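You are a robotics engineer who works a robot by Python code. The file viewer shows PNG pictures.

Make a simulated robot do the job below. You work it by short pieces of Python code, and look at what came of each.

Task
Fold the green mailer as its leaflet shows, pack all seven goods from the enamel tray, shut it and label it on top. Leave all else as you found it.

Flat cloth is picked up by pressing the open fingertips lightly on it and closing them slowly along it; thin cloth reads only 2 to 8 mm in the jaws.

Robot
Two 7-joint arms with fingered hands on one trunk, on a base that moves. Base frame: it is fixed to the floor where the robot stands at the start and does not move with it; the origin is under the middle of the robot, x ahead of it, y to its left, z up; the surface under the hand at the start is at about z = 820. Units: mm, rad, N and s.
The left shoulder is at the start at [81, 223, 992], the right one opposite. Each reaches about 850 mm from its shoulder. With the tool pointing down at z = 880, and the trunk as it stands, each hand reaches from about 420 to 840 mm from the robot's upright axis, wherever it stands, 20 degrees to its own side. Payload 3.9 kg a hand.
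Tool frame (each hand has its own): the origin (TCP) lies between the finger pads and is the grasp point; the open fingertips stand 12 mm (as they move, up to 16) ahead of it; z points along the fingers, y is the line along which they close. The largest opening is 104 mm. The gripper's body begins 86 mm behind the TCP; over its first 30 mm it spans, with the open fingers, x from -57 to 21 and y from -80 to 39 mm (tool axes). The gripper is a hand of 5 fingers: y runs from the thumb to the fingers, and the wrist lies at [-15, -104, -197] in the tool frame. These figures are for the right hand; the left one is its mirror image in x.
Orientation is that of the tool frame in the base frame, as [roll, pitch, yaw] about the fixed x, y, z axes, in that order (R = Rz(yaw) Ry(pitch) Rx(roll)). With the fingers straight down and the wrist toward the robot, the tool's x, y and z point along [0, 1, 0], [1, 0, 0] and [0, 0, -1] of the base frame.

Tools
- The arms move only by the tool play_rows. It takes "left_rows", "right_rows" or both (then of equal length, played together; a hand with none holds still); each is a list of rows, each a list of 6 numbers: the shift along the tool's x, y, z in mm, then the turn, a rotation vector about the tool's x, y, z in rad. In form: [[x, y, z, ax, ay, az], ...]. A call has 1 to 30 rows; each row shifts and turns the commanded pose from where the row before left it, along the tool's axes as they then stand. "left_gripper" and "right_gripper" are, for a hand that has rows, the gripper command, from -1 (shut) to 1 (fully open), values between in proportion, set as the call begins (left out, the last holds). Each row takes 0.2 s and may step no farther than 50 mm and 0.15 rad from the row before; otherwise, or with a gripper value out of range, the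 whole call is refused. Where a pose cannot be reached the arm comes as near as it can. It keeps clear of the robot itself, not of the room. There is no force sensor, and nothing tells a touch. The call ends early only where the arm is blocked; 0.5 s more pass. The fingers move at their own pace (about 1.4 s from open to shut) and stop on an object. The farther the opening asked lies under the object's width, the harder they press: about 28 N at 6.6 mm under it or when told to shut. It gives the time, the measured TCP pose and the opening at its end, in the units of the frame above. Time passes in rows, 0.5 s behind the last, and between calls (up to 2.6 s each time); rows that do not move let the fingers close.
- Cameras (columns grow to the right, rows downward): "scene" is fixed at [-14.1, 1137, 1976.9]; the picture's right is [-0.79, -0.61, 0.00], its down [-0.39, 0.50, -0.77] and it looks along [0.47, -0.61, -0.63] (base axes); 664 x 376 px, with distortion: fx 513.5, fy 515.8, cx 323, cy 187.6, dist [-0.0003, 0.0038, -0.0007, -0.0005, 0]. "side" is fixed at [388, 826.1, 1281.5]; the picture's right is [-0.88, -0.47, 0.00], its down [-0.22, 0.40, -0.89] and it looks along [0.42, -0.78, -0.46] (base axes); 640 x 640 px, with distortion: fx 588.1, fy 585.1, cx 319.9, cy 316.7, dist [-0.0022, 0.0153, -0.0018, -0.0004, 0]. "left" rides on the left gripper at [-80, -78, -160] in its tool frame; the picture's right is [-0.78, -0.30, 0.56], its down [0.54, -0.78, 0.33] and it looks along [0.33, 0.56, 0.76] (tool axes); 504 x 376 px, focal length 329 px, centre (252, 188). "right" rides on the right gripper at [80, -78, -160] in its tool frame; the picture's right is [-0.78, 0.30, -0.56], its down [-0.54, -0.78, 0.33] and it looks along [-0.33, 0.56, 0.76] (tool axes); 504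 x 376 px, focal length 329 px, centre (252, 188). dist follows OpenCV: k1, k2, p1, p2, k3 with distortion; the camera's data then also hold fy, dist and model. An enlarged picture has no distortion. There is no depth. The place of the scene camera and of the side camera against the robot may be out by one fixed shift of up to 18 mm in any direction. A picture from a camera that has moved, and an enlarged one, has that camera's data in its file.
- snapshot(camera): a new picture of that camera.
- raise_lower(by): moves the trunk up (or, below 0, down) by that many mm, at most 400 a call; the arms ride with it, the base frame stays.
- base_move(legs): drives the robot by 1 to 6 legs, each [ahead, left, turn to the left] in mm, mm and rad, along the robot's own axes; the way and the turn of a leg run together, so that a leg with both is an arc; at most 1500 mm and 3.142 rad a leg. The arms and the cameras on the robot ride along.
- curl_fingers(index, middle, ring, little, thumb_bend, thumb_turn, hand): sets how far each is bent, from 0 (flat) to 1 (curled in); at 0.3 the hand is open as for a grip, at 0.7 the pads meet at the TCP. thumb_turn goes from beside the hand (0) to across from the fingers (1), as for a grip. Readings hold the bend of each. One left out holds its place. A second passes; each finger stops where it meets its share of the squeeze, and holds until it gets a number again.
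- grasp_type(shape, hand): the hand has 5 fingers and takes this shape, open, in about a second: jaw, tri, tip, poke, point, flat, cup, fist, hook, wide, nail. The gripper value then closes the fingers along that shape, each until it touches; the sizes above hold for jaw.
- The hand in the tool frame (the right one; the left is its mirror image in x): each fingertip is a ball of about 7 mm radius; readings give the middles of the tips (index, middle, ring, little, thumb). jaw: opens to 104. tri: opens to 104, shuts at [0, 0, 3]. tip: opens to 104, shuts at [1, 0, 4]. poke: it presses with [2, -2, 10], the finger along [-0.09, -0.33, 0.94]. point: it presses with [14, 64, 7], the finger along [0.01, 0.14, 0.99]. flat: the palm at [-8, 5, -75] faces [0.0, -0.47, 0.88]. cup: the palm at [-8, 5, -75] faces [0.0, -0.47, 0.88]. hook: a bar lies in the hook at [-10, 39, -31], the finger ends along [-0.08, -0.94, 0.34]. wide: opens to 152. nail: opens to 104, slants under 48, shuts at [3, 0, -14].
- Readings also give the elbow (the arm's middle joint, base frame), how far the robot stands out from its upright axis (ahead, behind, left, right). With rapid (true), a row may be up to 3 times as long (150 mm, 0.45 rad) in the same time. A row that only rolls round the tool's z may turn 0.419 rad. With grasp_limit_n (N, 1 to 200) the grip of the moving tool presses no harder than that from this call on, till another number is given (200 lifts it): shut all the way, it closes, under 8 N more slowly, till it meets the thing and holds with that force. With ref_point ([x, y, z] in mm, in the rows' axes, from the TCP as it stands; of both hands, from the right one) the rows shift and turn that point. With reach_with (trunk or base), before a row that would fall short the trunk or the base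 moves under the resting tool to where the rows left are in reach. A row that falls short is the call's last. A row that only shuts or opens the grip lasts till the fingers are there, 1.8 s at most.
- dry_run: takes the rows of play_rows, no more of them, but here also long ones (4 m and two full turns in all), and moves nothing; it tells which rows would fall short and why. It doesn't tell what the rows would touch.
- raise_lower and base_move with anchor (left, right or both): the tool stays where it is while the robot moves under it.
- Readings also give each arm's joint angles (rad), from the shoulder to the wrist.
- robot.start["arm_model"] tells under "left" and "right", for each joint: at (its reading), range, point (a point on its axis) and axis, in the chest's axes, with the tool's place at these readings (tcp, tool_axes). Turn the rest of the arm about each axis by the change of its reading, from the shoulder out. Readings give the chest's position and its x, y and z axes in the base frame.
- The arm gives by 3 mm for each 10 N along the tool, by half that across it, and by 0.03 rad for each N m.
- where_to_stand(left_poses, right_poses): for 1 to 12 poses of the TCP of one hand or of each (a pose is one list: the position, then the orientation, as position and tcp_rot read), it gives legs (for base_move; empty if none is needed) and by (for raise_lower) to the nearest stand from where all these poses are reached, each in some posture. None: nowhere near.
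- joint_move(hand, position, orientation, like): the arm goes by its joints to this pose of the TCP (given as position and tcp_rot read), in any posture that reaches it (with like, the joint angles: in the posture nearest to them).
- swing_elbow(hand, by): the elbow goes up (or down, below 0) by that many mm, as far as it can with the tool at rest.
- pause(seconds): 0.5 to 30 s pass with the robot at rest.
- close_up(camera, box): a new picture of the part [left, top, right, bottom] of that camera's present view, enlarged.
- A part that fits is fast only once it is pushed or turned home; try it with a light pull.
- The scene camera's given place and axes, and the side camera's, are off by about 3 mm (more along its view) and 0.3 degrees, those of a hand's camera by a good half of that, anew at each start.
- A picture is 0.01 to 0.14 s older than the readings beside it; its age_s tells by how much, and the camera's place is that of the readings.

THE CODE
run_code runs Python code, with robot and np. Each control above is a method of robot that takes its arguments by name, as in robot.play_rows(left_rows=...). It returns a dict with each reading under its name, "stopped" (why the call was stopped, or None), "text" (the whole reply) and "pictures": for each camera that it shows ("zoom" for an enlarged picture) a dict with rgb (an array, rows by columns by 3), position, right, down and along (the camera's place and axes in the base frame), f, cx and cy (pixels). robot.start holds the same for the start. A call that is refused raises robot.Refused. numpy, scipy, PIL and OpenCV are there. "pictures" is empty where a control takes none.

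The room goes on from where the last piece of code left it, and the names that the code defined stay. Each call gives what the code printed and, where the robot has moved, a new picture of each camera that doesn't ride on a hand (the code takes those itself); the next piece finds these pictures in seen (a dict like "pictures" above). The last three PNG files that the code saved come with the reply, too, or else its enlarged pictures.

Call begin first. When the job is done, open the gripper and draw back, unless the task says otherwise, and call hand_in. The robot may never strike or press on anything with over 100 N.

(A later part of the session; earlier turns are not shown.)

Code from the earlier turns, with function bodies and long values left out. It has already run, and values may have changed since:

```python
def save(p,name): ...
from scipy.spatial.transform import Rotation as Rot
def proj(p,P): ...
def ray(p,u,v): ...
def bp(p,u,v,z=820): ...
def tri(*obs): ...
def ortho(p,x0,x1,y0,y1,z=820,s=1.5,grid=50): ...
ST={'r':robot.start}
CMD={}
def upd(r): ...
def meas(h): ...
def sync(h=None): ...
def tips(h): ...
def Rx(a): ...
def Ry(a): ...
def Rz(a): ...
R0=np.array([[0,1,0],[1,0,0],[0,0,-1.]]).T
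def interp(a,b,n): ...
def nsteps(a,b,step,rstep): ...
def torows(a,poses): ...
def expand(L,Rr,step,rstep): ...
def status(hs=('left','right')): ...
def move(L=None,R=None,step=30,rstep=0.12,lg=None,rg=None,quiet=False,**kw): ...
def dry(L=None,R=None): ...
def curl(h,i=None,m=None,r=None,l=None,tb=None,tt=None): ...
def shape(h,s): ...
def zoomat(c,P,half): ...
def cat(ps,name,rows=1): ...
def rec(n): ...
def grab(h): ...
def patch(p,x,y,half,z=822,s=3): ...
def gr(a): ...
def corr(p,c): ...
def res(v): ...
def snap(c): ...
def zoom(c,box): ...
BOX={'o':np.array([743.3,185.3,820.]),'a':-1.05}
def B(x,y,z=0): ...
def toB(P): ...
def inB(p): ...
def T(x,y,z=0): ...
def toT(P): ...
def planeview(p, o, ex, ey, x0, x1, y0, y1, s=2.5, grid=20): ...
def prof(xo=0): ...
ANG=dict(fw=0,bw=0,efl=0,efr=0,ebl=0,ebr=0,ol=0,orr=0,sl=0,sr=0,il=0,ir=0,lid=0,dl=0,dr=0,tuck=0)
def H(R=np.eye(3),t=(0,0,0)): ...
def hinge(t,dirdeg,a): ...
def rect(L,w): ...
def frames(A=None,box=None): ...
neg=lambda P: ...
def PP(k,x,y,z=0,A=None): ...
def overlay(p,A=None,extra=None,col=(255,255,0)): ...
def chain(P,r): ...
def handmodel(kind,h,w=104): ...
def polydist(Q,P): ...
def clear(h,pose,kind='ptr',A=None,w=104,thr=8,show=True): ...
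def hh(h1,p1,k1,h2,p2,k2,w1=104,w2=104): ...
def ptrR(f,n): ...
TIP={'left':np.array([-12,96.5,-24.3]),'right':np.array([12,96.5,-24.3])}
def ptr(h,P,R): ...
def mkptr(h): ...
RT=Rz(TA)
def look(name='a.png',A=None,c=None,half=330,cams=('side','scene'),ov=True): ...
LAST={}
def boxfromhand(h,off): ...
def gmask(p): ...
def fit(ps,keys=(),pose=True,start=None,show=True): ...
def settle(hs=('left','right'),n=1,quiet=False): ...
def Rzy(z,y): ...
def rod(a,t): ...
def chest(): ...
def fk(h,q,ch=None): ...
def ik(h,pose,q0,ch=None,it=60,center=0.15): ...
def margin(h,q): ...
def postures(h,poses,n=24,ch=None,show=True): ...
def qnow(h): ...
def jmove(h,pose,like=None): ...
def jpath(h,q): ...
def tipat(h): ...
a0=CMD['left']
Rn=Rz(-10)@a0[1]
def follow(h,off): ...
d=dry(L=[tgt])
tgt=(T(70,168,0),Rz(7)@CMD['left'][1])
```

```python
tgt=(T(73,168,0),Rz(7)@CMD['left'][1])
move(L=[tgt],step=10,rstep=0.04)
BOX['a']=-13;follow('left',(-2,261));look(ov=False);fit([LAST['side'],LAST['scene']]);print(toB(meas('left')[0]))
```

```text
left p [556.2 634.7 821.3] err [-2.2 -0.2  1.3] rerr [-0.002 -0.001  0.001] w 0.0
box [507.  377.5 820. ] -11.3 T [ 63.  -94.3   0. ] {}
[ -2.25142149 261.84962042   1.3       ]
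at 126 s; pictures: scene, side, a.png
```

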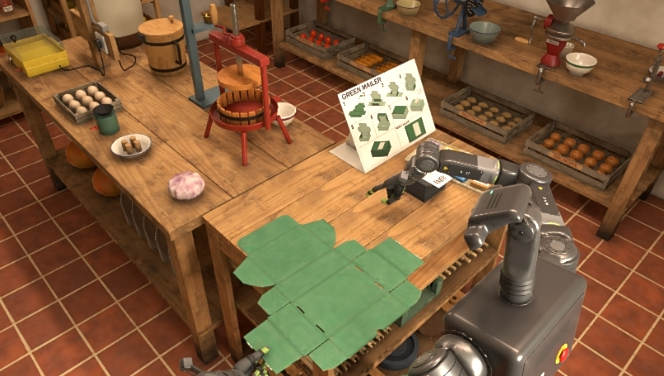

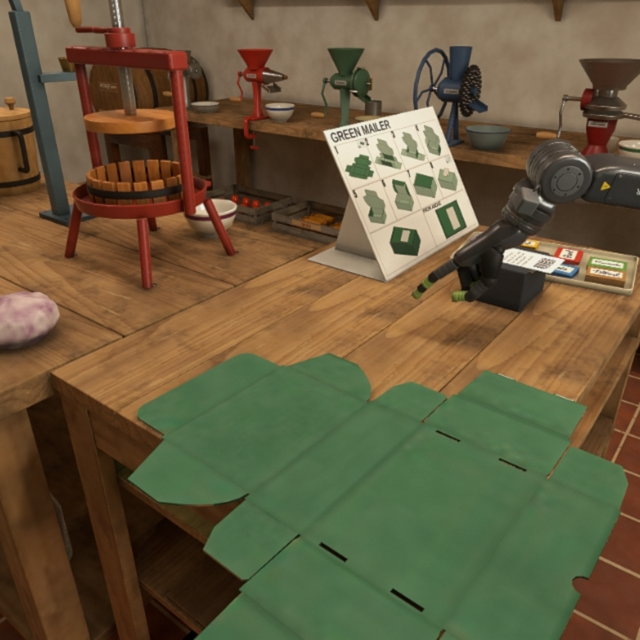

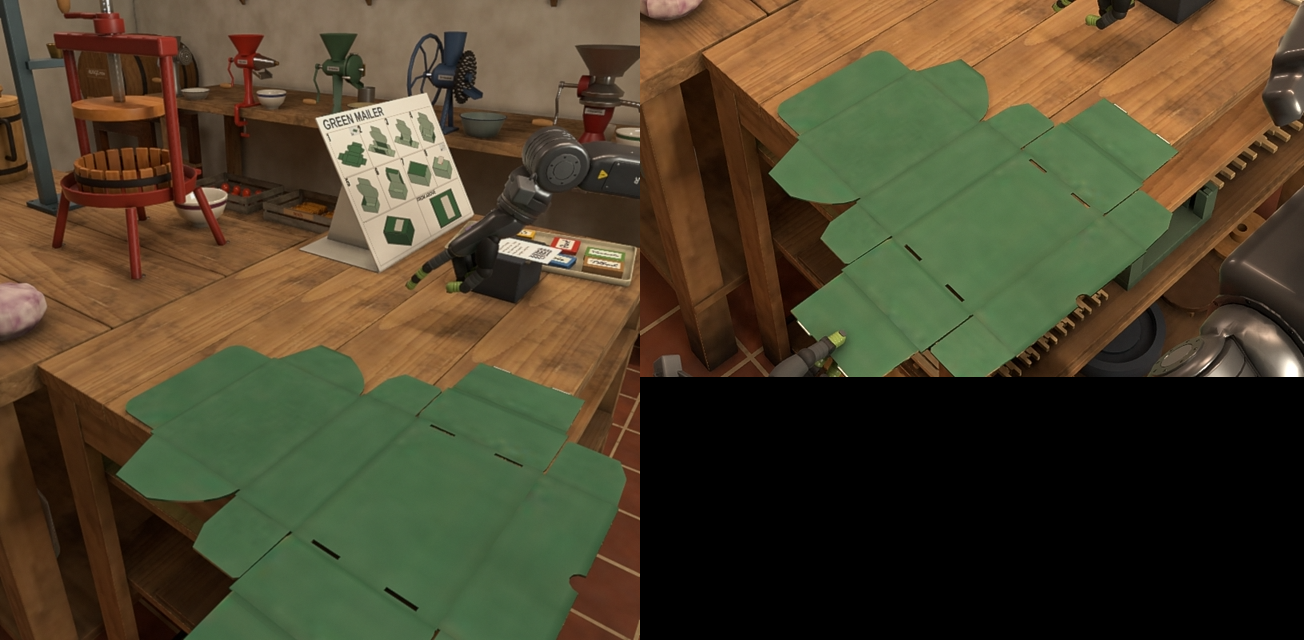

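```python
move(L=[(None,None)],lg=-0.2)
p,R=CMD['left'];move(L=[(p-R[:,2]*90,R)],step=20)
look(ov=False);fit([LAST['side'],LAST['scene']],keys=('fw','ol','il'))
r=upd(robot.base_move(legs=[[-90,0,0]]));sync();print(r['stopped'],toT([*r['robot x, y, heading'][:2],0]),toT(r['chest position']))
RB=lambda: Rz(BOX['a'])
def arcpt(k,r,y,ang,off=-9.5,A=None):
    return PP(k,r,y,off,dict(A or {},**{k:ang}))
for f0,n0,f1,n1 in [([.6,-.8,.2],[0,0,1],[.75,-.65,-.1],[0.5,0,1]),([.5,-.85,.25],[0,0,1],[.5,-.85,-.25],[1,0,0.2])]:
    Rs=[q[1] for q in interp((np.zeros(3),RB()@ptrR(f0,n0)),(np.zeros(3),RB()@ptrR(f1,n1)),8)]
    way=[ptr('left',arcpt('fw',58,-60,a),R) for a,R in zip(np.linspace(0,120,9),[RB()@ptrR(f0,n0)]+Rs)]
    for a,w in zip(np.linspace(0,120,9),way): clear('left',w,A={'fw':a},thr=10)
    postures('left',way)
print(qnow('left'))
```

```text
left p [556.5 634.4 821.2] err [-1.9 -0.5  1.2] rerr [-0.003 -0.001  0.002] w 42.1
left p [554.8 725.9 820.3] err [-2.2  1.   0.3] rerr [-0.003 -0.001  0.   ] w 42.1
box [507.6 375.8 820. ] -10.9 T [ 63.9 -95.9   0. ] {'fw': -1.2, 'ol': 0.4, 'il': 3.1}
None [-482.60375714 -174.32172439 -820.        ] [-469.77550038 -170.95039995  248.1       ]
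    left [(3, 'index', 'fw')]
    left [(3, 'index', 'fw')]
    left [(3, 'index', 'fw')]
    left [(2, 'index', 'fw')]
    left [(2, 'index', 'fw')]
    left [(2, 'index', 'fw')]
    left [(2, 'index', 'fw')]
    left [(1, 'index', 'fw')]
    left [(1, 'index', 'fw')]
left   m 0.32 err 0 [ 0.4   1.25 -1.05  1.9   0.48  0.52  0.37] -> [ 1.1   1.38 -1.46  2.17  0.67 -0.04  0.84] elbowT [-391.  356.  128.]
left   m 0.32 err 0 [-0.08  1.   -0.36  1.9  -0.36  0.5   1.07] -> [ 1.17  1.38 -1.53  2.17  0.33 -0.03  1.2 ] elbowT [-453.  323.   60.]
left   m 0.32 err 0 [-0.13  0.31  0.25  1.9   1.78 -1.09 -1.39] -> [ 0.06  0.72  0.01  2.17  1.33 -0.85 -0.22] elbowT [-497.  156.  -61.]
left   m 0.18 err 0 [ 0.47  1.26 -1.14  1.9  -2.6  -0.54 -2.82] -> [ 1.06  1.38 -1.41  2.17 -2.32  0.04 -2.45] elbowT [-385.  357.  134.]
    left [(3, 'index', 'fw')]
    left [(3, 'index', 'fw')]
    left [(3, 'index', 'fw')]
    left [(3, 'index', 'fw')]
    left [(3, 'index', 'fw')]
    left [(2, 'index', 'fw')]
    left [(2, 'index', 'fw')]
    left [(2, 'index', 'fw')]
    left [(2, 'index', 'fw')]
left   m 0.48 err 0 [-0.03  0.32  0.23  1.78  1.86 -1.22 -1.47] -> [ 0.3   0.76 -0.05  1.91  1.88 -1.25  0.25] elbowT [-469.  160.  -65.]
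left   m 0.36 err 0 [ 0.45  1.18 -1.04  1.78  0.24  0.66  0.61] -> [ 1.59  1.3  -1.88  1.91 -0.22  0.65  2.65] elbowT [-380.  348.  112.]
left   m 0.36 err 0 [ 0.08  1.01 -0.5   1.78 -0.29  0.67  1.03] -> [ 1.59  1.3  -1.88  1.91 -0.22  0.65  2.65] elbowT [-426.  323.   59.]
left   m -0.20 err 10 [ 0.83  1.23 -1.52  1.78 -2.62 -0.72 -2.76] -> [ 2.13  1.15 -2.57  1.91 -2.86 -0.65 -0.91] elbowT [-348.  352.  142.]
[ 0.791  1.344 -0.84   1.183 -0.737  1.454 -1.792]
at 132 s; pictures: scene, side, a.png
```

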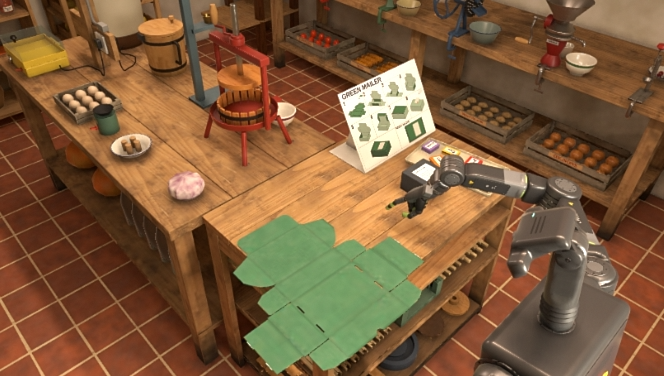

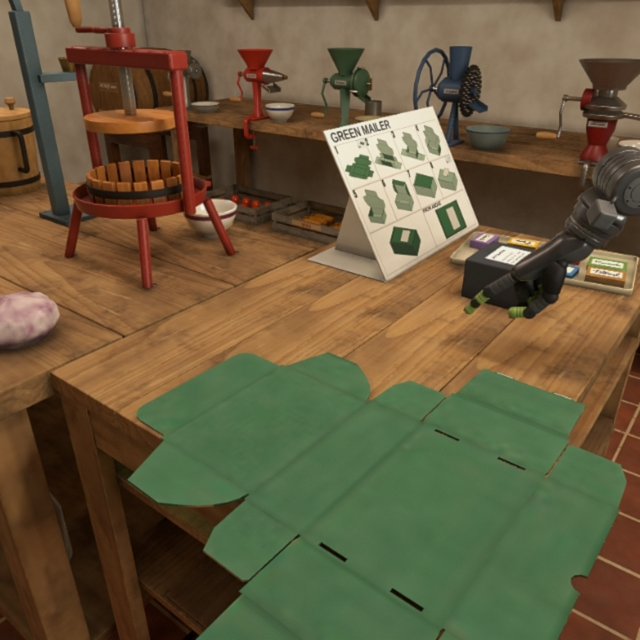

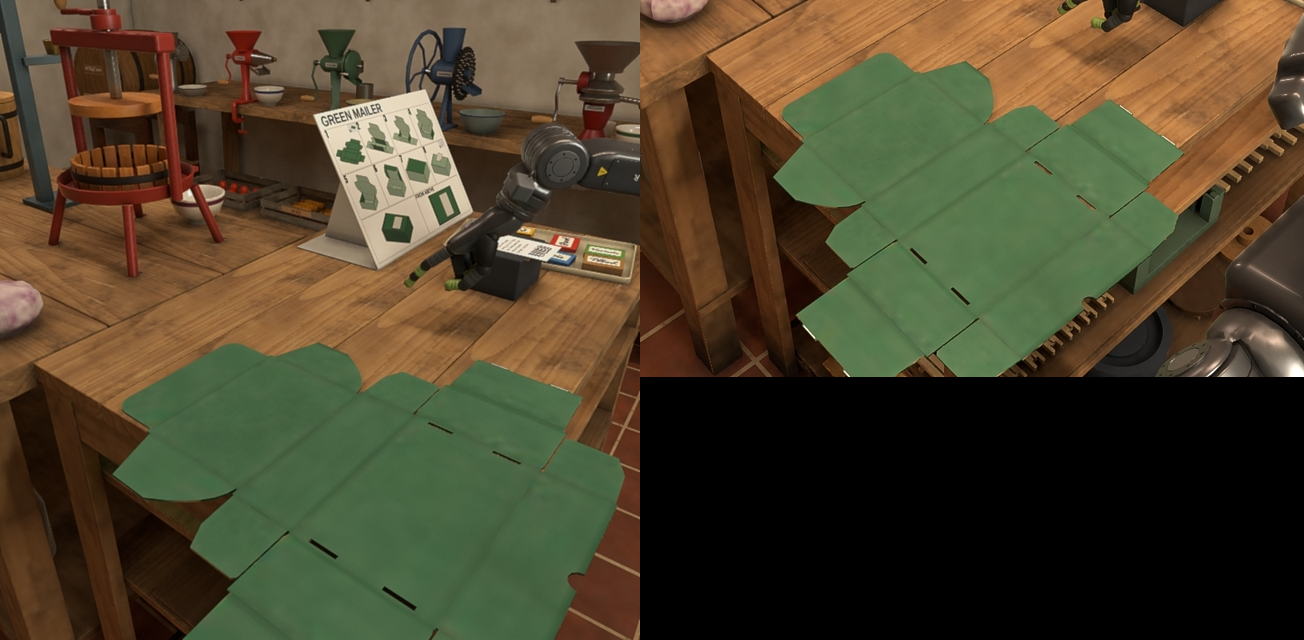

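```python
ANG.update(fw=0,ol=0,il=0)
mkptr('left')
Rh=RB()@ptrR([0.2,0.5,-0.84],[0.3,1,0.5]);Ph=B(-20,-15,8.4)
clear('right',ptr('right',Ph,Rh),A={'fw':125},thr=25)
postures('right',[ptr('right',Ph+[0,0,80],Rh),ptr('right',Ph,Rh)])
d=dry(R=[ptr('right',T(150,-330,150),CMD['right'][1]),ptr('right',Ph+[0,0,80],Rh),ptr('right',Ph,Rh)])
RL0=RB()@ptrR([.6,-.8,.2],[0,0,1]);RL1=RB()@ptrR([.75,-.65,-.1],[0.5,0,1])
preL=ptr('left',B(-230,230,-50),RL0)
q,e=ik('left',preL,[0.4,1.25,-1.05,1.9,0.48,0.52,0.37],center=.6);print(q,e);jpath('left',q)
```

```text
left [-12.2  95.5 -24.9] [0.0, 1.0, 1.0, 1.0, 0.99, 0.87]
    right [(-8, 'thumb', 'fw'), (-5, 'index', 'fw'), (-5, 'fist', 'fw'), (-2, 'index', 'base'), (0, 'index', 'table'), (4, 'fist', 'efr'), (6, 'thumb', 'efr'), (9, 'palm', 'fw'), (23, 'thumb', 'base'), (25, 'thumb', 'table')]
right   m 0.60 err 0 [ 1.83  0.38 -1.49  1.53  1.65 -1.41 -0.08] -> [ 1.66  0.39 -1.49  1.56  1.49 -1.34 -0.08] elbowT [-125. -501.  279.]
right   m -0.00 err 0 [ 2.25  0.3  -2.09  1.53 -1.01  1.    2.91] -> [ 2.07  0.31 -2.07  1.56 -1.22  0.92  3.  ] elbowT [-154. -476.  394.]
right hand would fall short: row 2, 3 (row 2: joint 7 at its end (1 is at the shoulder); short by 33.0 mm and 0.244 rad; another posture of the arm reaches the last pose; with reach_with the robot looks for a place from which the rows are in reach)
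right fingertips at the last pose, as now bent (base frame): [[483.0, 366.0, 827.0], [459.0, 282.0, 894.0], [471.0, 274.0, 900.0], [483.0, 269.0, 906.0], [448.0, 317.0, 852.0]]
[ 0.056033    1.45026368 -1.00031204  1.542942    0.47609629  1.1612561   0.3699912 ] 3.753651357553217e-13
[-35. 258.   2.] wrist [-85. 449. 106.] elbow [-367.  367.  180.]
[-43. 238. -18.] wrist [-105.  436.   64.] elbow [-378.  368.  177.]
[-56. 224. -42.] wrist [-132.  423.   25.] elbow [-389.  370.  176.]
[-77. 213. -70.] wrist [-163.  410.  -10.] elbow [-399.  371.  176.]
[-105.  203.  -97.] wrist [-200.  397.  -41.] elbow [-409.  372.  178.]
[-139.  194. -121.] wrist [-242.  384.  -66.] elbow [-417.  373.  181.]
[-175.  185. -138.] wrist [-287.  371.  -84.] elbow [-425.  374.  186.]
at 135 s; pictures: scene, side
```

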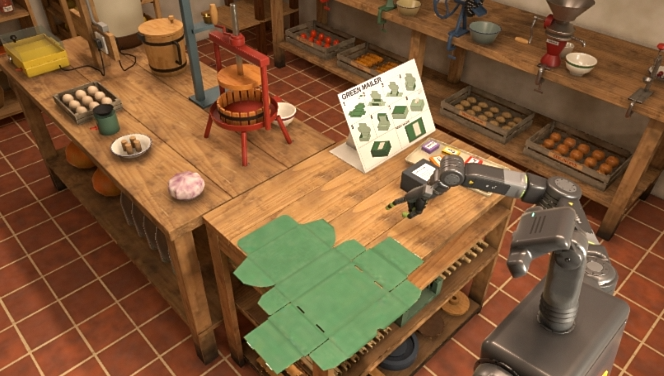

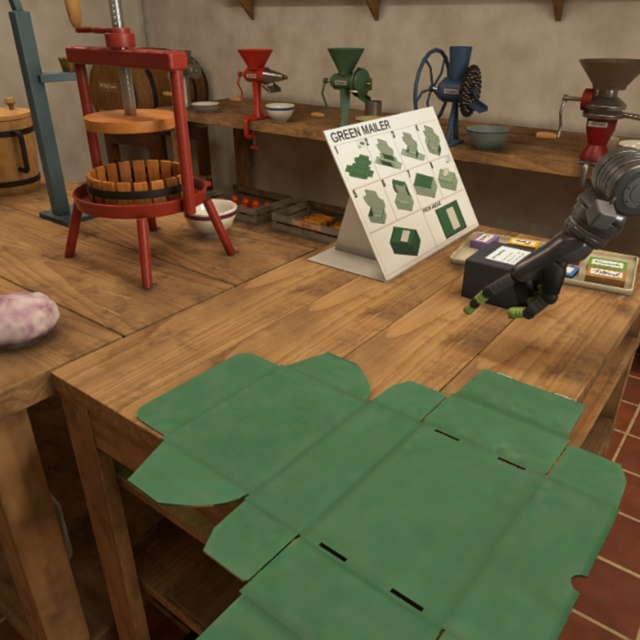

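```python
Rh=RB()@ptrR([0.0,0.55,-0.83],[0,1,0.6]);Ph=B(0,-15,8.4)
clear('right',ptr('right',Ph,Rh),A={'fw':125},thr=25)
up=ptr('right',T(60,-260,200),RT@ptrR([0.5,0.5,-0.6],[0,0,1]))
o=postures('right',[up,ptr('right',Ph+[0,0,80],Rh),ptr('right',Ph,Rh)])
move(R=[(CMD['right'][0]+[0,0,170],None)])
jpath('right',o[0][1])
```

```text
right [(-2, 'index', 'base'), (0, 'index', 'table'), (22, 'thumb', 'base'), (24, 'thumb', 'table'), (24, 'thumb', 'fw')]
right   m 0.52 err 0 [ 1.86  0.91 -1.29  1.88  1.65 -1.34  0.22] -> [ 1.63  0.28 -1.43  1.21  1.62 -1.4  -0.64] elbowT [-222. -643.  277.]
right   m -3.18 err 159 [-0.65  2.29  1.02  1.88  1.99 -0.92  0.1 ] -> [-1.15  2.57  1.21  1.32  2.04 -1.08 -0.67] elbowT [-265. -632.  395.]
right * m -4.87 err 243 [ 1.86  0.91 -1.28  1.88 -1.49  1.34 -2.92] -> [ 1.62  0.24 -1.39  1.14 -1.54  1.43 -3.  ] elbowT [-221. -643.  277.]
right p [ 467.1   36.4 1047. ] err [-1.4  2.6 -1.4] rerr [-0.    -0.002 -0.   ] w 50.9
[  75. -439.  228.] wrist [  13. -485.  438.] elbow [-208. -629.  289.]
[  52. -284.  317.] wrist [   4. -471.  430.] elbow [-210. -631.  287.]
[  43. -243.  460.] wrist [  -6. -458.  422.] elbow [-212. -634.  285.]
[ 103. -298.  529.] wrist [ -17. -446.  413.] elbow [-214. -636.  283.]
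[ 173. -351.  453.] wrist [ -29. -434.  403.] elbow [-217. -638.  281.]
[ 145. -353.  293.] wrist [ -42. -423.  393.] elbow [-219. -641.  279.]
[  -1. -337.  180.] wrist [ -55. -413.  383.] elbow [-222. -643.  277.]
at 137 s; pictures: scene, side
```

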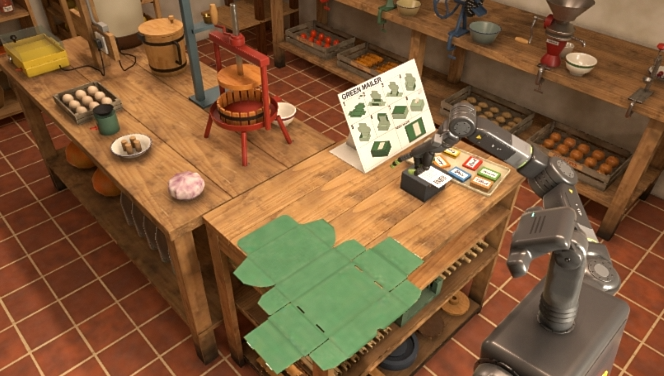

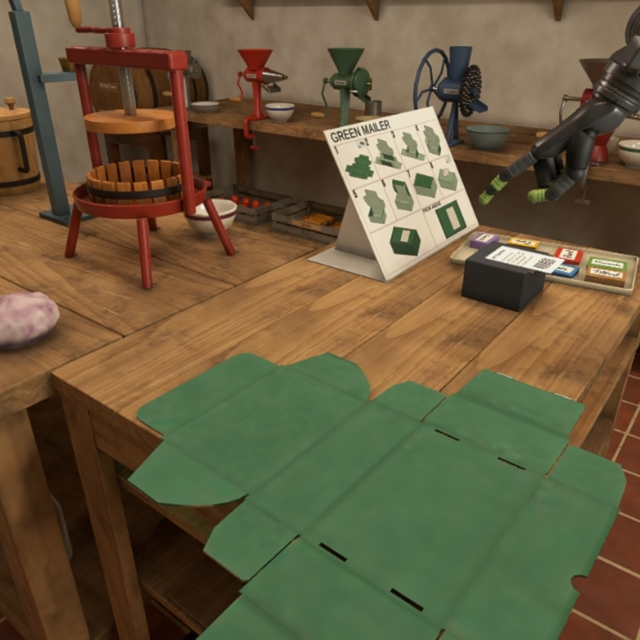

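```python
def jgo(h,q,pose=None,n=1):
    q0=qnow(h)
    for t in np.arange(1,n+1)/n:
        qi=q0*(1-t)+q*t;p,R,_,_=fk(h,qi)
        jmove(h,pose if (t==1 and pose is not None) else (p,R),qi)
jgo('right',o[0][1],up,3)
def press(h,P,R,depth=3,frm=15):
    move(**{h[0].upper():[ptr(h,P+[0,0,frm],R)]},quiet=True);settle(h,quiet=True)
    TIP[h]=np.array(ST['r'][h+'_fingertips'][0])
    move(**{h[0].upper():[ptr(h,P-[0,0,depth],R)]},step=7);print('tip',toB(tipat(h)).round(1),ST['r'][h+'_bend'])
move(R=[ptr('right',Ph+[0,0,80],Rh)])
press('right',Ph,Rh,4)
q,e=ik('left',preL,[0.4,1.25,-1.05,1.9,0.48,0.52,0.37],center=.6)
jgo('left',q,preL)
look()
```

```text
right p [ 464.1  232.7 1280.1] err [ 0.4 -1.1 -0.1] rerr [-0.002  0.001 -0.001] w 50.9
[ 1.977  0.89  -1.361  1.607 -0.408  0.611 -1.761]
right p [ 574.6  107.1 1272. ] err [-0.3  0.5 -0.1] rerr [-0.002  0.002  0.003] w 50.9
[ 1.881  0.899 -1.274  1.749  0.553 -0.342 -0.712]
right p [404.7 148.  999.2] err [-1.  -0.1 -0.8] rerr [0.002 0.002 0.002] w 50.9
[ 1.833  0.915 -1.253  1.89   1.644 -1.36   0.222]
right p [498.7 261.8 915.5] err [ 1.5  0.1 -0.8] rerr [-0.001  0.004 -0.004] w 50.9
right p [498.7 262.6 834.1] err [1.2 0.4 1.5] rerr [ 0.019 -0.006  0.005] w 52.0
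tip [  0.7 -13.3   6.4] [0.0, 1.0, 0.99, 1.0, 0.99, 0.87]
left p [316.2 691.2 681.9] err [-0.5  0.  -0.3] rerr [0.002 0.004 0.004] w 50.7
[ 0.093  1.461 -1.049  1.555  0.494  1.157  0.354]
at 152 s; pictures: scene, side, a.png
```

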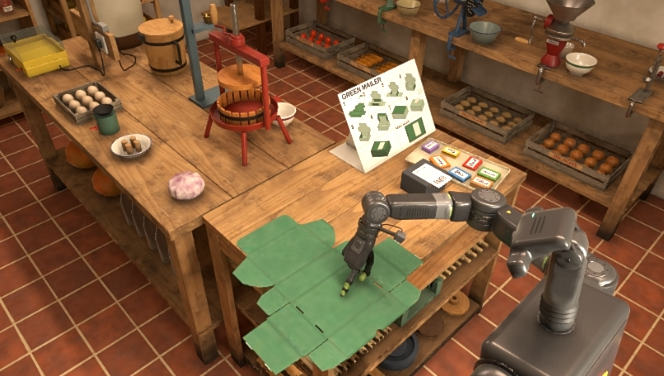

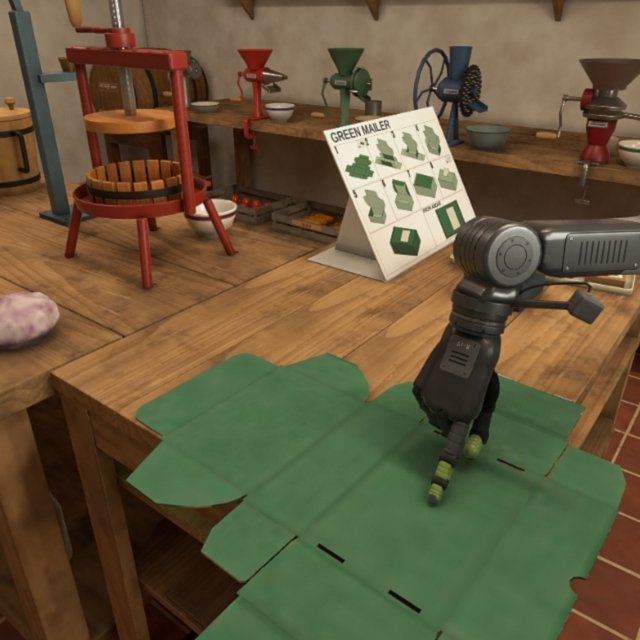

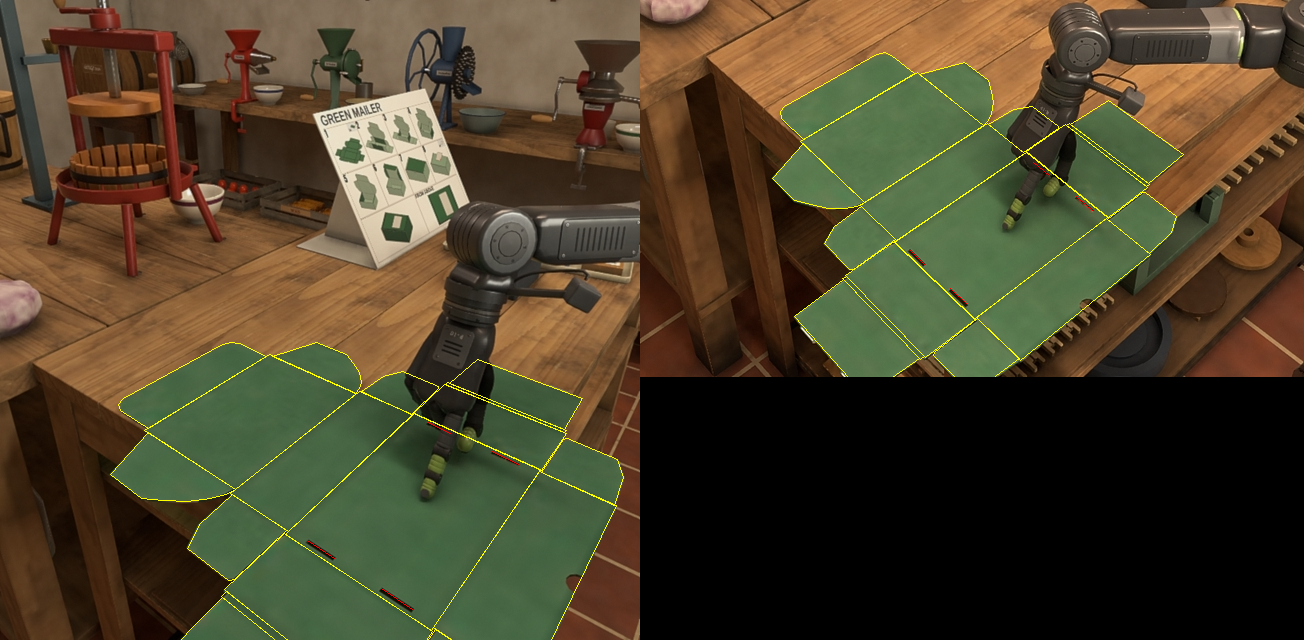

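```python
def fwpose(a,off=-9.0):
    t=np.clip(a/120,0,1);R=RL0@Rot.from_rotvec(Rot.from_matrix(RL0.T@RL1).as_rotvec()*t).as_matrix()
    return ptr('left',arcpt('fw',58,-60,a,off),R)
move(R=[(CMD['right'][0]-[0,0,1.5],None)])
dry(L=[fwpose(0,-35)]+[fwpose(a) for a in range(0,121,15)])
move(L=[fwpose(0,-35)]);settle('left')
move(L=[fwpose(a) for a in range(0,61,10)],step=12)
ANG['fw']=60;look('a.png',c=B(-30,0,30),half=220)
move(L=[fwpose(20)],step=12)
look('b.png',c=B(-30,0,30),half=220);fit([LAST['side'],LAST['scene']],keys=('fw',))
```

```text
right p [498.2 262.6 830.1] err [ 0.7  0.4 -1. ] rerr [ 0.013 -0.005  0.006] w 56.9
every row is in reach
left fingertips at the last pose, as now bent (base frame): [[465.0, 445.0, 876.0], [408.0, 534.0, 845.0], [416.0, 548.0, 843.0], [425.0, 557.0, 844.0], [417.0, 479.0, 848.0]]
left p [378.2 509.9 697.5] err [ 0.5  3.7 -0.7] rerr [0.    0.002 0.004] w 50.7
left p [377.  506.  697.7] err [-0.7 -0.2 -0.5] rerr [-0.     0.003 -0.006] w 50.7
left p [373.1 501.5 783.7] err [-3.1 -2.5 -1.5] rerr [ 0.    -0.008 -0.009] w 48.3
left p [369.4 504.6 745. ] err [-1.2 -2.4 -1.2] rerr [ 0.001 -0.    -0.007] w 51.9
box [514.7 373.6 820. ] -15.6 T [ 71.2 -96.9   0. ] {'fw': 8.3}
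at 160 s; pictures: scene, side, a.png, b.png
```

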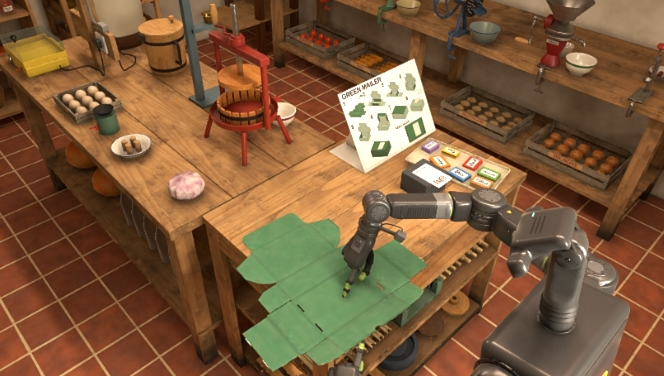

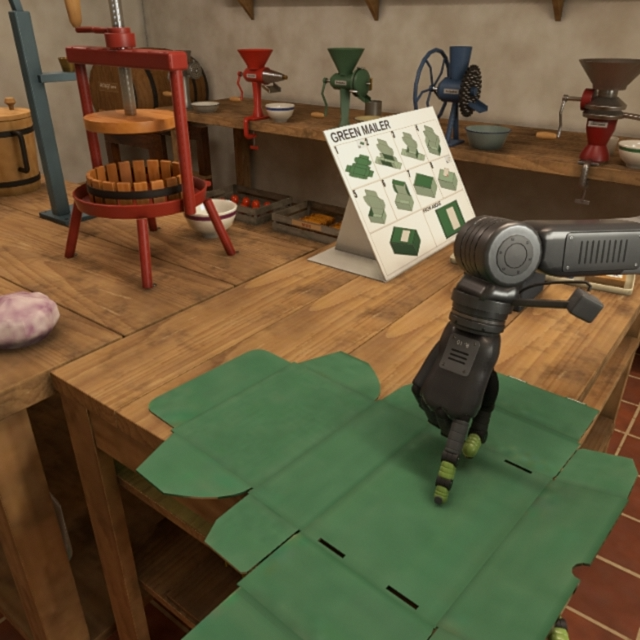

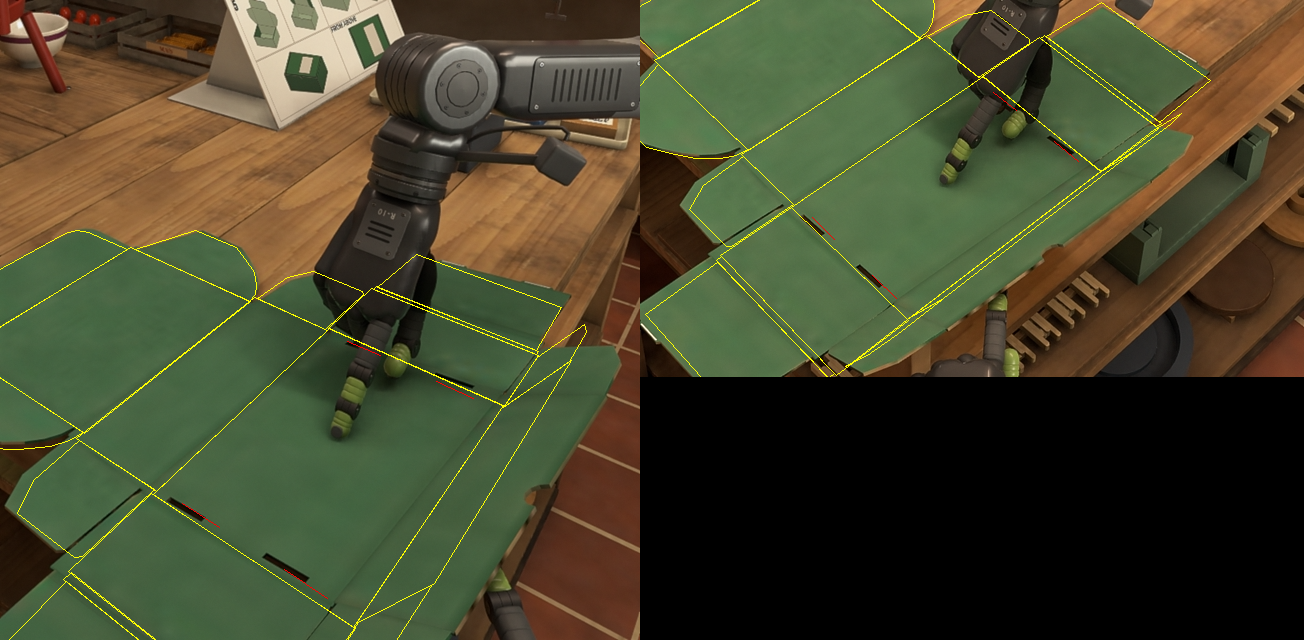

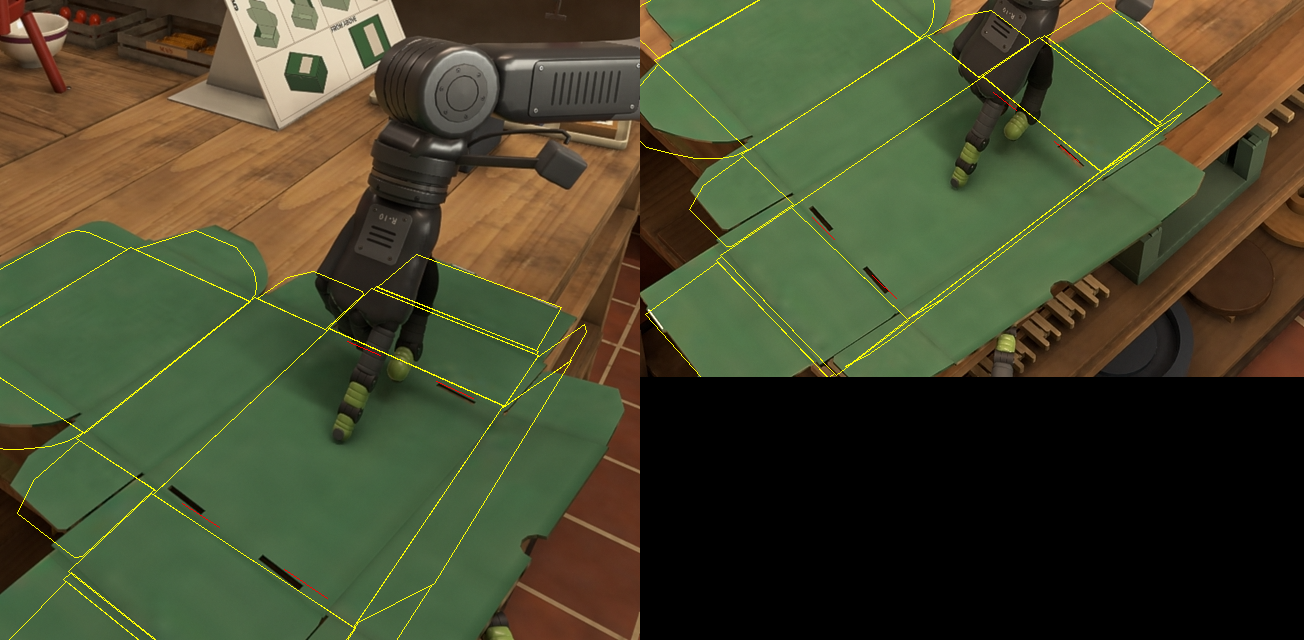

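```python
move(L=[fwpose(0,-40)],step=15)
move(R=[(CMD['right'][0]+[0,0,110],None)],step=20)
shape('right','jaw');move(R=[(None,None)],rg=-1,grasp_limit_n=200);print(ST['r']['right_fingertips'])
look('a.png',c=B(0,0,30),half=280,cams=('side','scene','right'),ov=False);fit([LAST['side'],LAST['scene']],keys=('fw',))
cat([overlay(LAST[k]) for k in('side','scene','right')],'a.png')
save(overlay(snap('left')),'b.png') if False else overlay(snap('left')).save('b.png')
```

```text
left p [390.  509.6 693.5] err [-2.  -3.9  0.3] rerr [ 0.001  0.001 -0.006] w 51.2
right p [497.5 263.9 941.5] err [-0.   1.7  0.4] rerr [ 0.001 -0.001  0.004] w 51.4
right p [497.9 263.9 941.3] err [0.4 1.7 0.2] rerr [ 0.001 -0.004  0.004] w 20.9
[[4.7, 35.8, 8.2], [-9.4, -5.8, -0.6], [-27.3, 23.7, 0.4], [-42.6, 26.4, -11.7], [3.8, 22.0, -10.7]]
box [518.5 378.6 820. ] -16.2 T [ 74.2 -91.4   0. ] {'fw': 5.3}
at 173 s; pictures: scene, side, a.png, b.png
```

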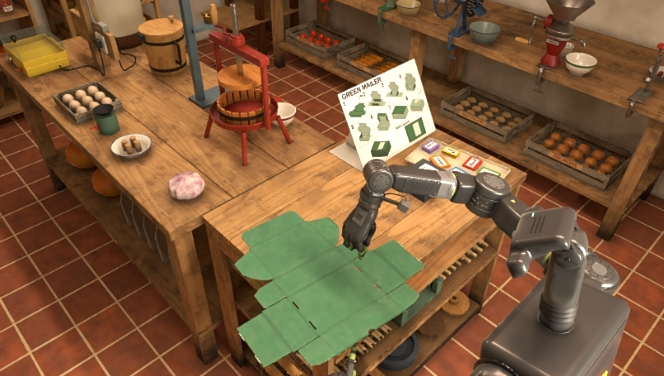

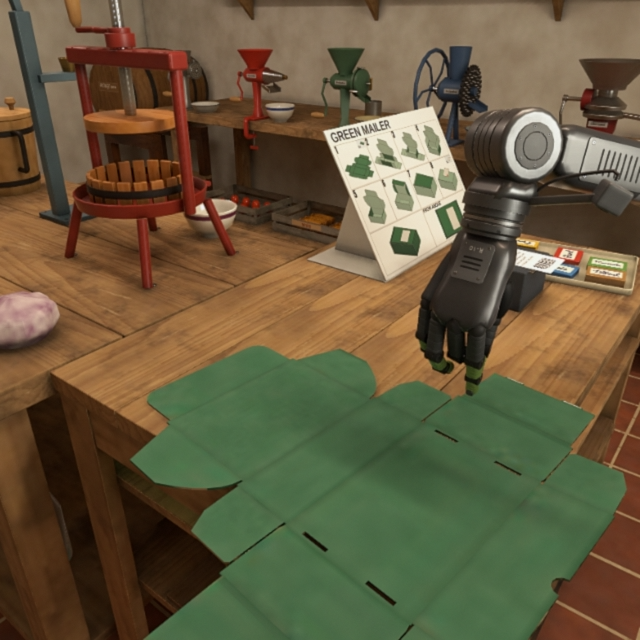

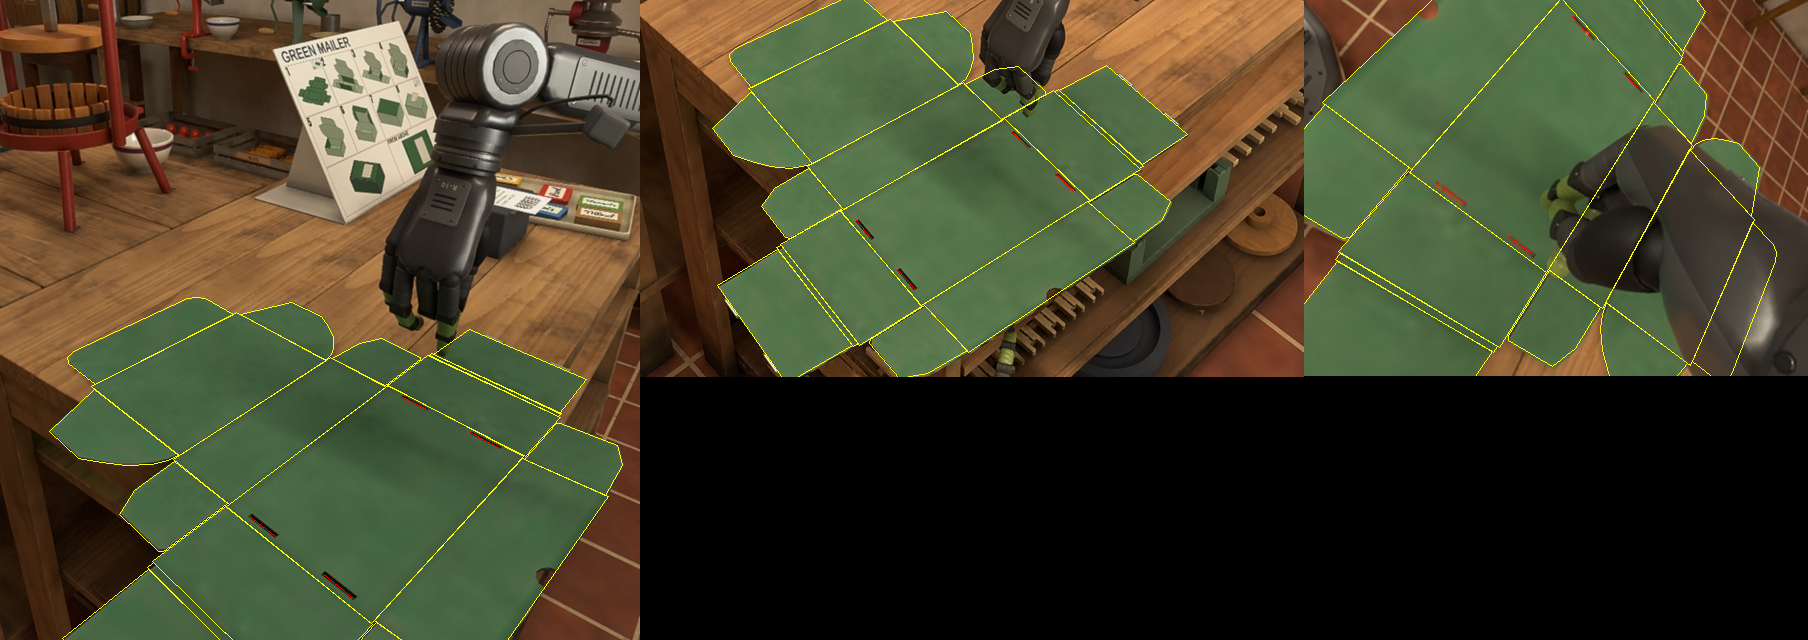

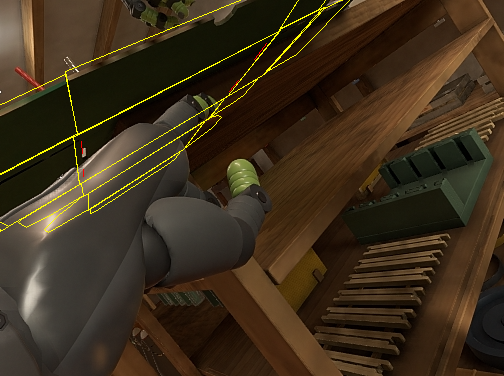

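```python
def gop(h,g,**kw): move(**{h[0].upper():[(None,None)],h[0]+'g':g},quiet=True,**kw)
gop('right',1);robot.pause(seconds=1);gop('right',-1);print(ST['r']['right_fingertips'])
def Rdown(yaw): return Rz(BOX['a']+yaw)@R0
Rh=Rdown(65);Ph=B(-25,0,13.5)
for a in(90,110,125):clear('right',(Ph,Rh),'jaw',A={'fw':a},w=0,thr=25)
dry(R=[(Ph+[0,0,60],Rh),(Ph,Rh)])
def pressj(h,P,R,depth=6,frm=15):
    move(**{h[0].upper():[(P+[0,0,frm],R)]},quiet=True);settle(h,quiet=True)
    move(**{h[0].upper():[(P-[0,0,depth],R)]},step=7);print('tips',toB(tips(h)).round(1).tolist())
move(R=[(Ph+[0,0,60],Rh)])
pressj('right',Ph,Rh)
```

```text
[[6.4, 49.9, 5.4], [-10.5, 2.7, 4.3], [-27.8, 14.1, 1.0], [-42.2, 43.3, -11.9], [0.5, -2.6, 1.8]]
    right [(0, 'fist', 'base'), (1, 'index', 'base'), (2, 'thumb', 'base'), (2, 'fist', 'table'), (3, 'index', 'table'), (4, 'thumb', 'table')]
    right [(0, 'fist', 'base'), (1, 'index', 'base'), (2, 'thumb', 'base'), (2, 'thumb', 'fw'), (2, 'fist', 'table'), (3, 'index', 'table'), (4, 'thumb', 'table'), (23, 'index', 'fw'), (25, 'palm', 'fw')]
    right [(-11, 'thumb', 'fw'), (0, 'fist', 'base'), (1, 'index', 'base'), (2, 'thumb', 'base'), (2, 'fist', 'table'), (3, 'index', 'table'), (4, 'thumb', 'table'), (6, 'index', 'fw'), (21, 'palm', 'fw'), (22, 'fist', 'fw')]
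every row is in reach
right fingertips at the last pose, as now bent (base frame): [[523.0, 426.0, 827.0], [506.0, 382.0, 829.0], [521.0, 373.0, 833.0], [552.0, 388.0, 845.0], [493.0, 384.0, 830.0]]
right p [495.6 385.  893.4] err [ 1.1 -0.6 -0.1] rerr [-0.006 -0.004  0.004] w 13.3
right p [495.7 389.  836.1] err [1.2 3.4 8.6] rerr [ 0.01  -0.001 -0.004] w 0.0
tips [[-29.0, 13.8, 11.6], [-16.5, 0.5, 12.8], [2.5, -5.4, 15.5], [17.1, -9.4, 27.5], [-23.9, 7.1, 15.0]]
at 193 s; pictures: scene, side
```

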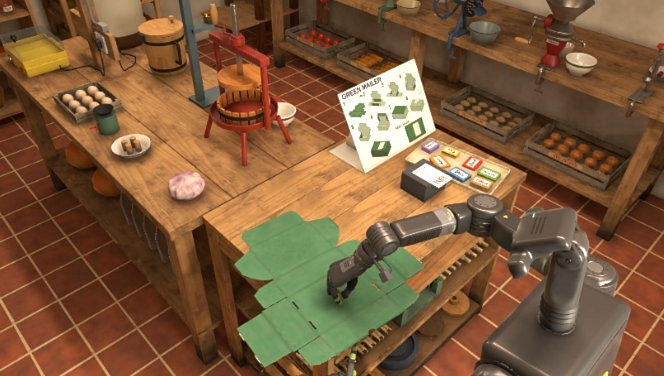

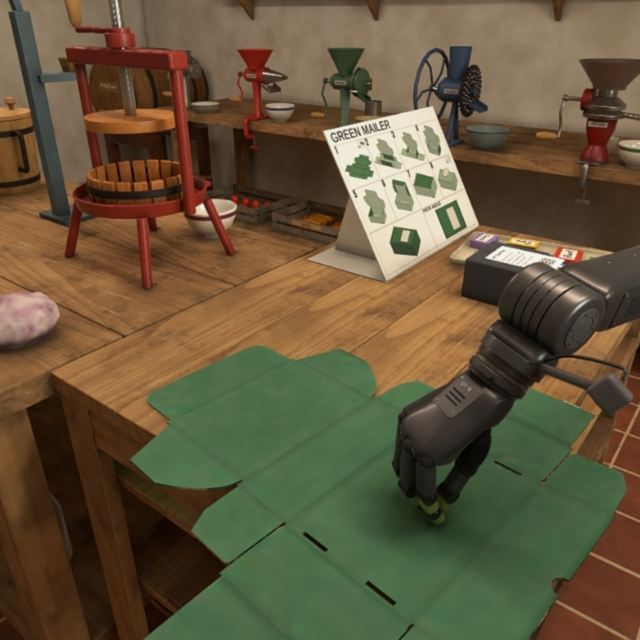

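```python
move(R=[(CMD['right'][0]+[0,0,1.5],None)])
RL0=RB()@ptrR([.6,-.8,.2],[0,0,1]);RL1=RB()@ptrR([.75,-.65,-.1],[0.5,0,1])
def fwpose(a,off=-8.0,y=-40):
    t=np.clip(a/120,0,1);R=RL0@Rot.from_rotvec(Rot.from_matrix(RL0.T@RL1).as_rotvec()*t).as_matrix()
    return ptr('left',arcpt('fw',60,y,a,off),R)
move(L=[fwpose(0,-30)]);settle('left')
move(L=[fwpose(a) for a in range(0,61,10)],step=10);print(ST['r']['left_fingertips'][0])
ANG['fw']=55;look('a.png',c=B(-30,0,30),half=220)
```

```text
right p [495.6 388.8 836.1] err [1.1 3.2 7.1] rerr [ 0.01   0.001 -0.   ] w 0.0
left p [391.8 499.6 704. ] err [-1.8 -2.2  0.8] rerr [ 0.001  0.002 -0.003] w 50.6
left p [392.9 499.7 702.1] err [-0.7 -2.1 -1.1] rerr [ 0.001  0.001 -0.001] w 50.6
left p [396.2 498.5 786.9] err [ 2.5 -0.7 -0.5] rerr [-0.001 -0.009 -0.002] w 49.3
[-11.6, 94.2, -22.8]
at 198 s; pictures: scene, side, a.png
```

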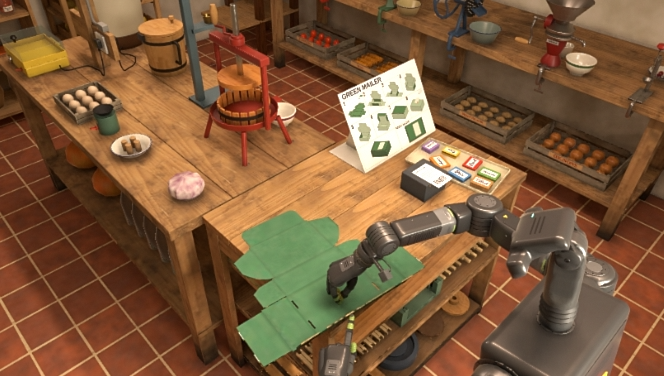

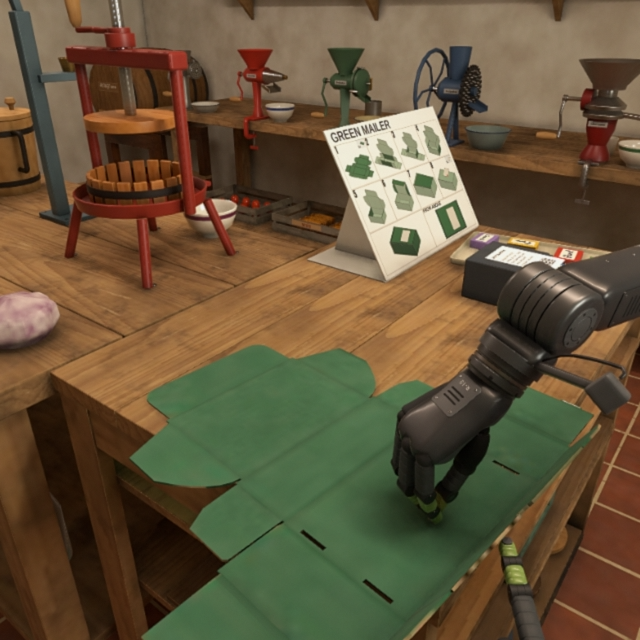

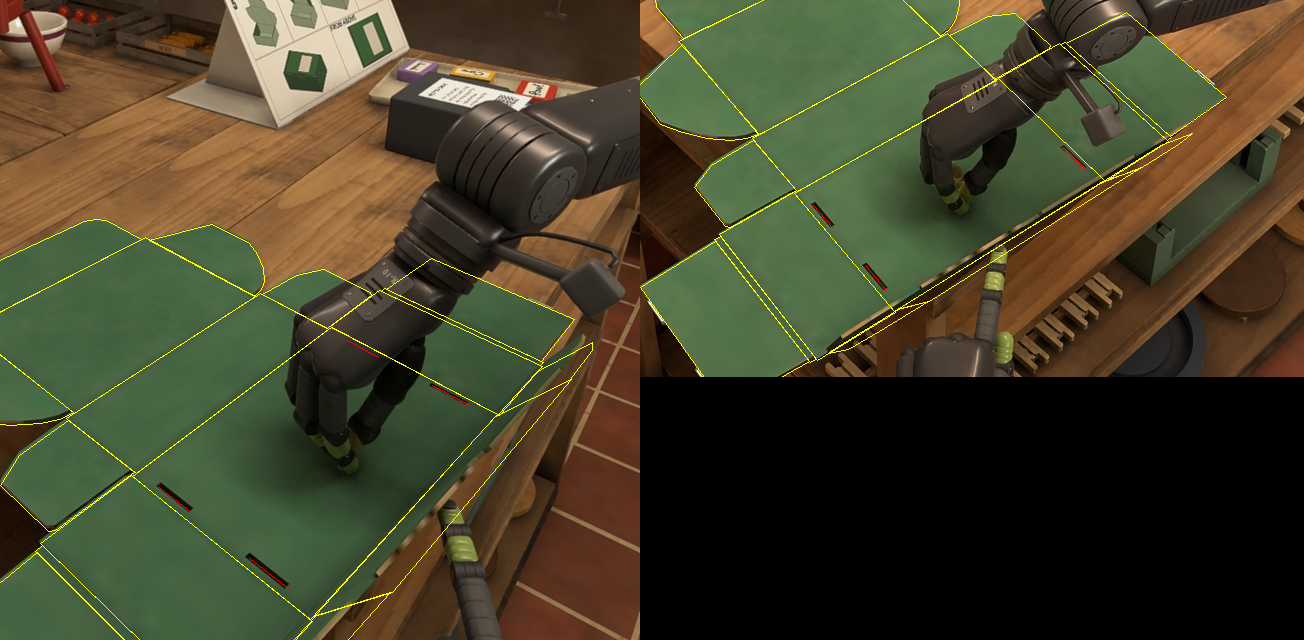

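```python
move(L=[fwpose(a) for a in (70,80,90,95)],step=10);print(ST['r']['left_fingertips'][0])
ANG['fw']=98;look('a.png',c=B(-30,0,30),half=220)
robot.pause(seconds=1)
move(L=[fwpose(a,-20) for a in (80,60,40)],step=15)
ANG['fw']=65;look('b.png',c=B(-30,0,30),half=220);fit([LAST['side'],LAST['scene']],keys=('fw',))
cat([overlay(LAST[k]) for k in('side','scene')],'b.png')
```

```text
left p [413.5 488.2 806.2] err [-0.7 -2.5  0.5] rerr [-0.002 -0.016 -0.011] w 48.3
[-9.1, 93.3, -20.9]
left p [379.7 503.6 760.9] err [-0.2 -0.7  0.8] rerr [-0.003 -0.007 -0.002] w 50.7
box [521.8 378.4 820. ] -16.6 T [ 77.5 -91.1   0. ] {'fw': 62.2}
at 202 s; pictures: scene, side, a.png, b.png
```

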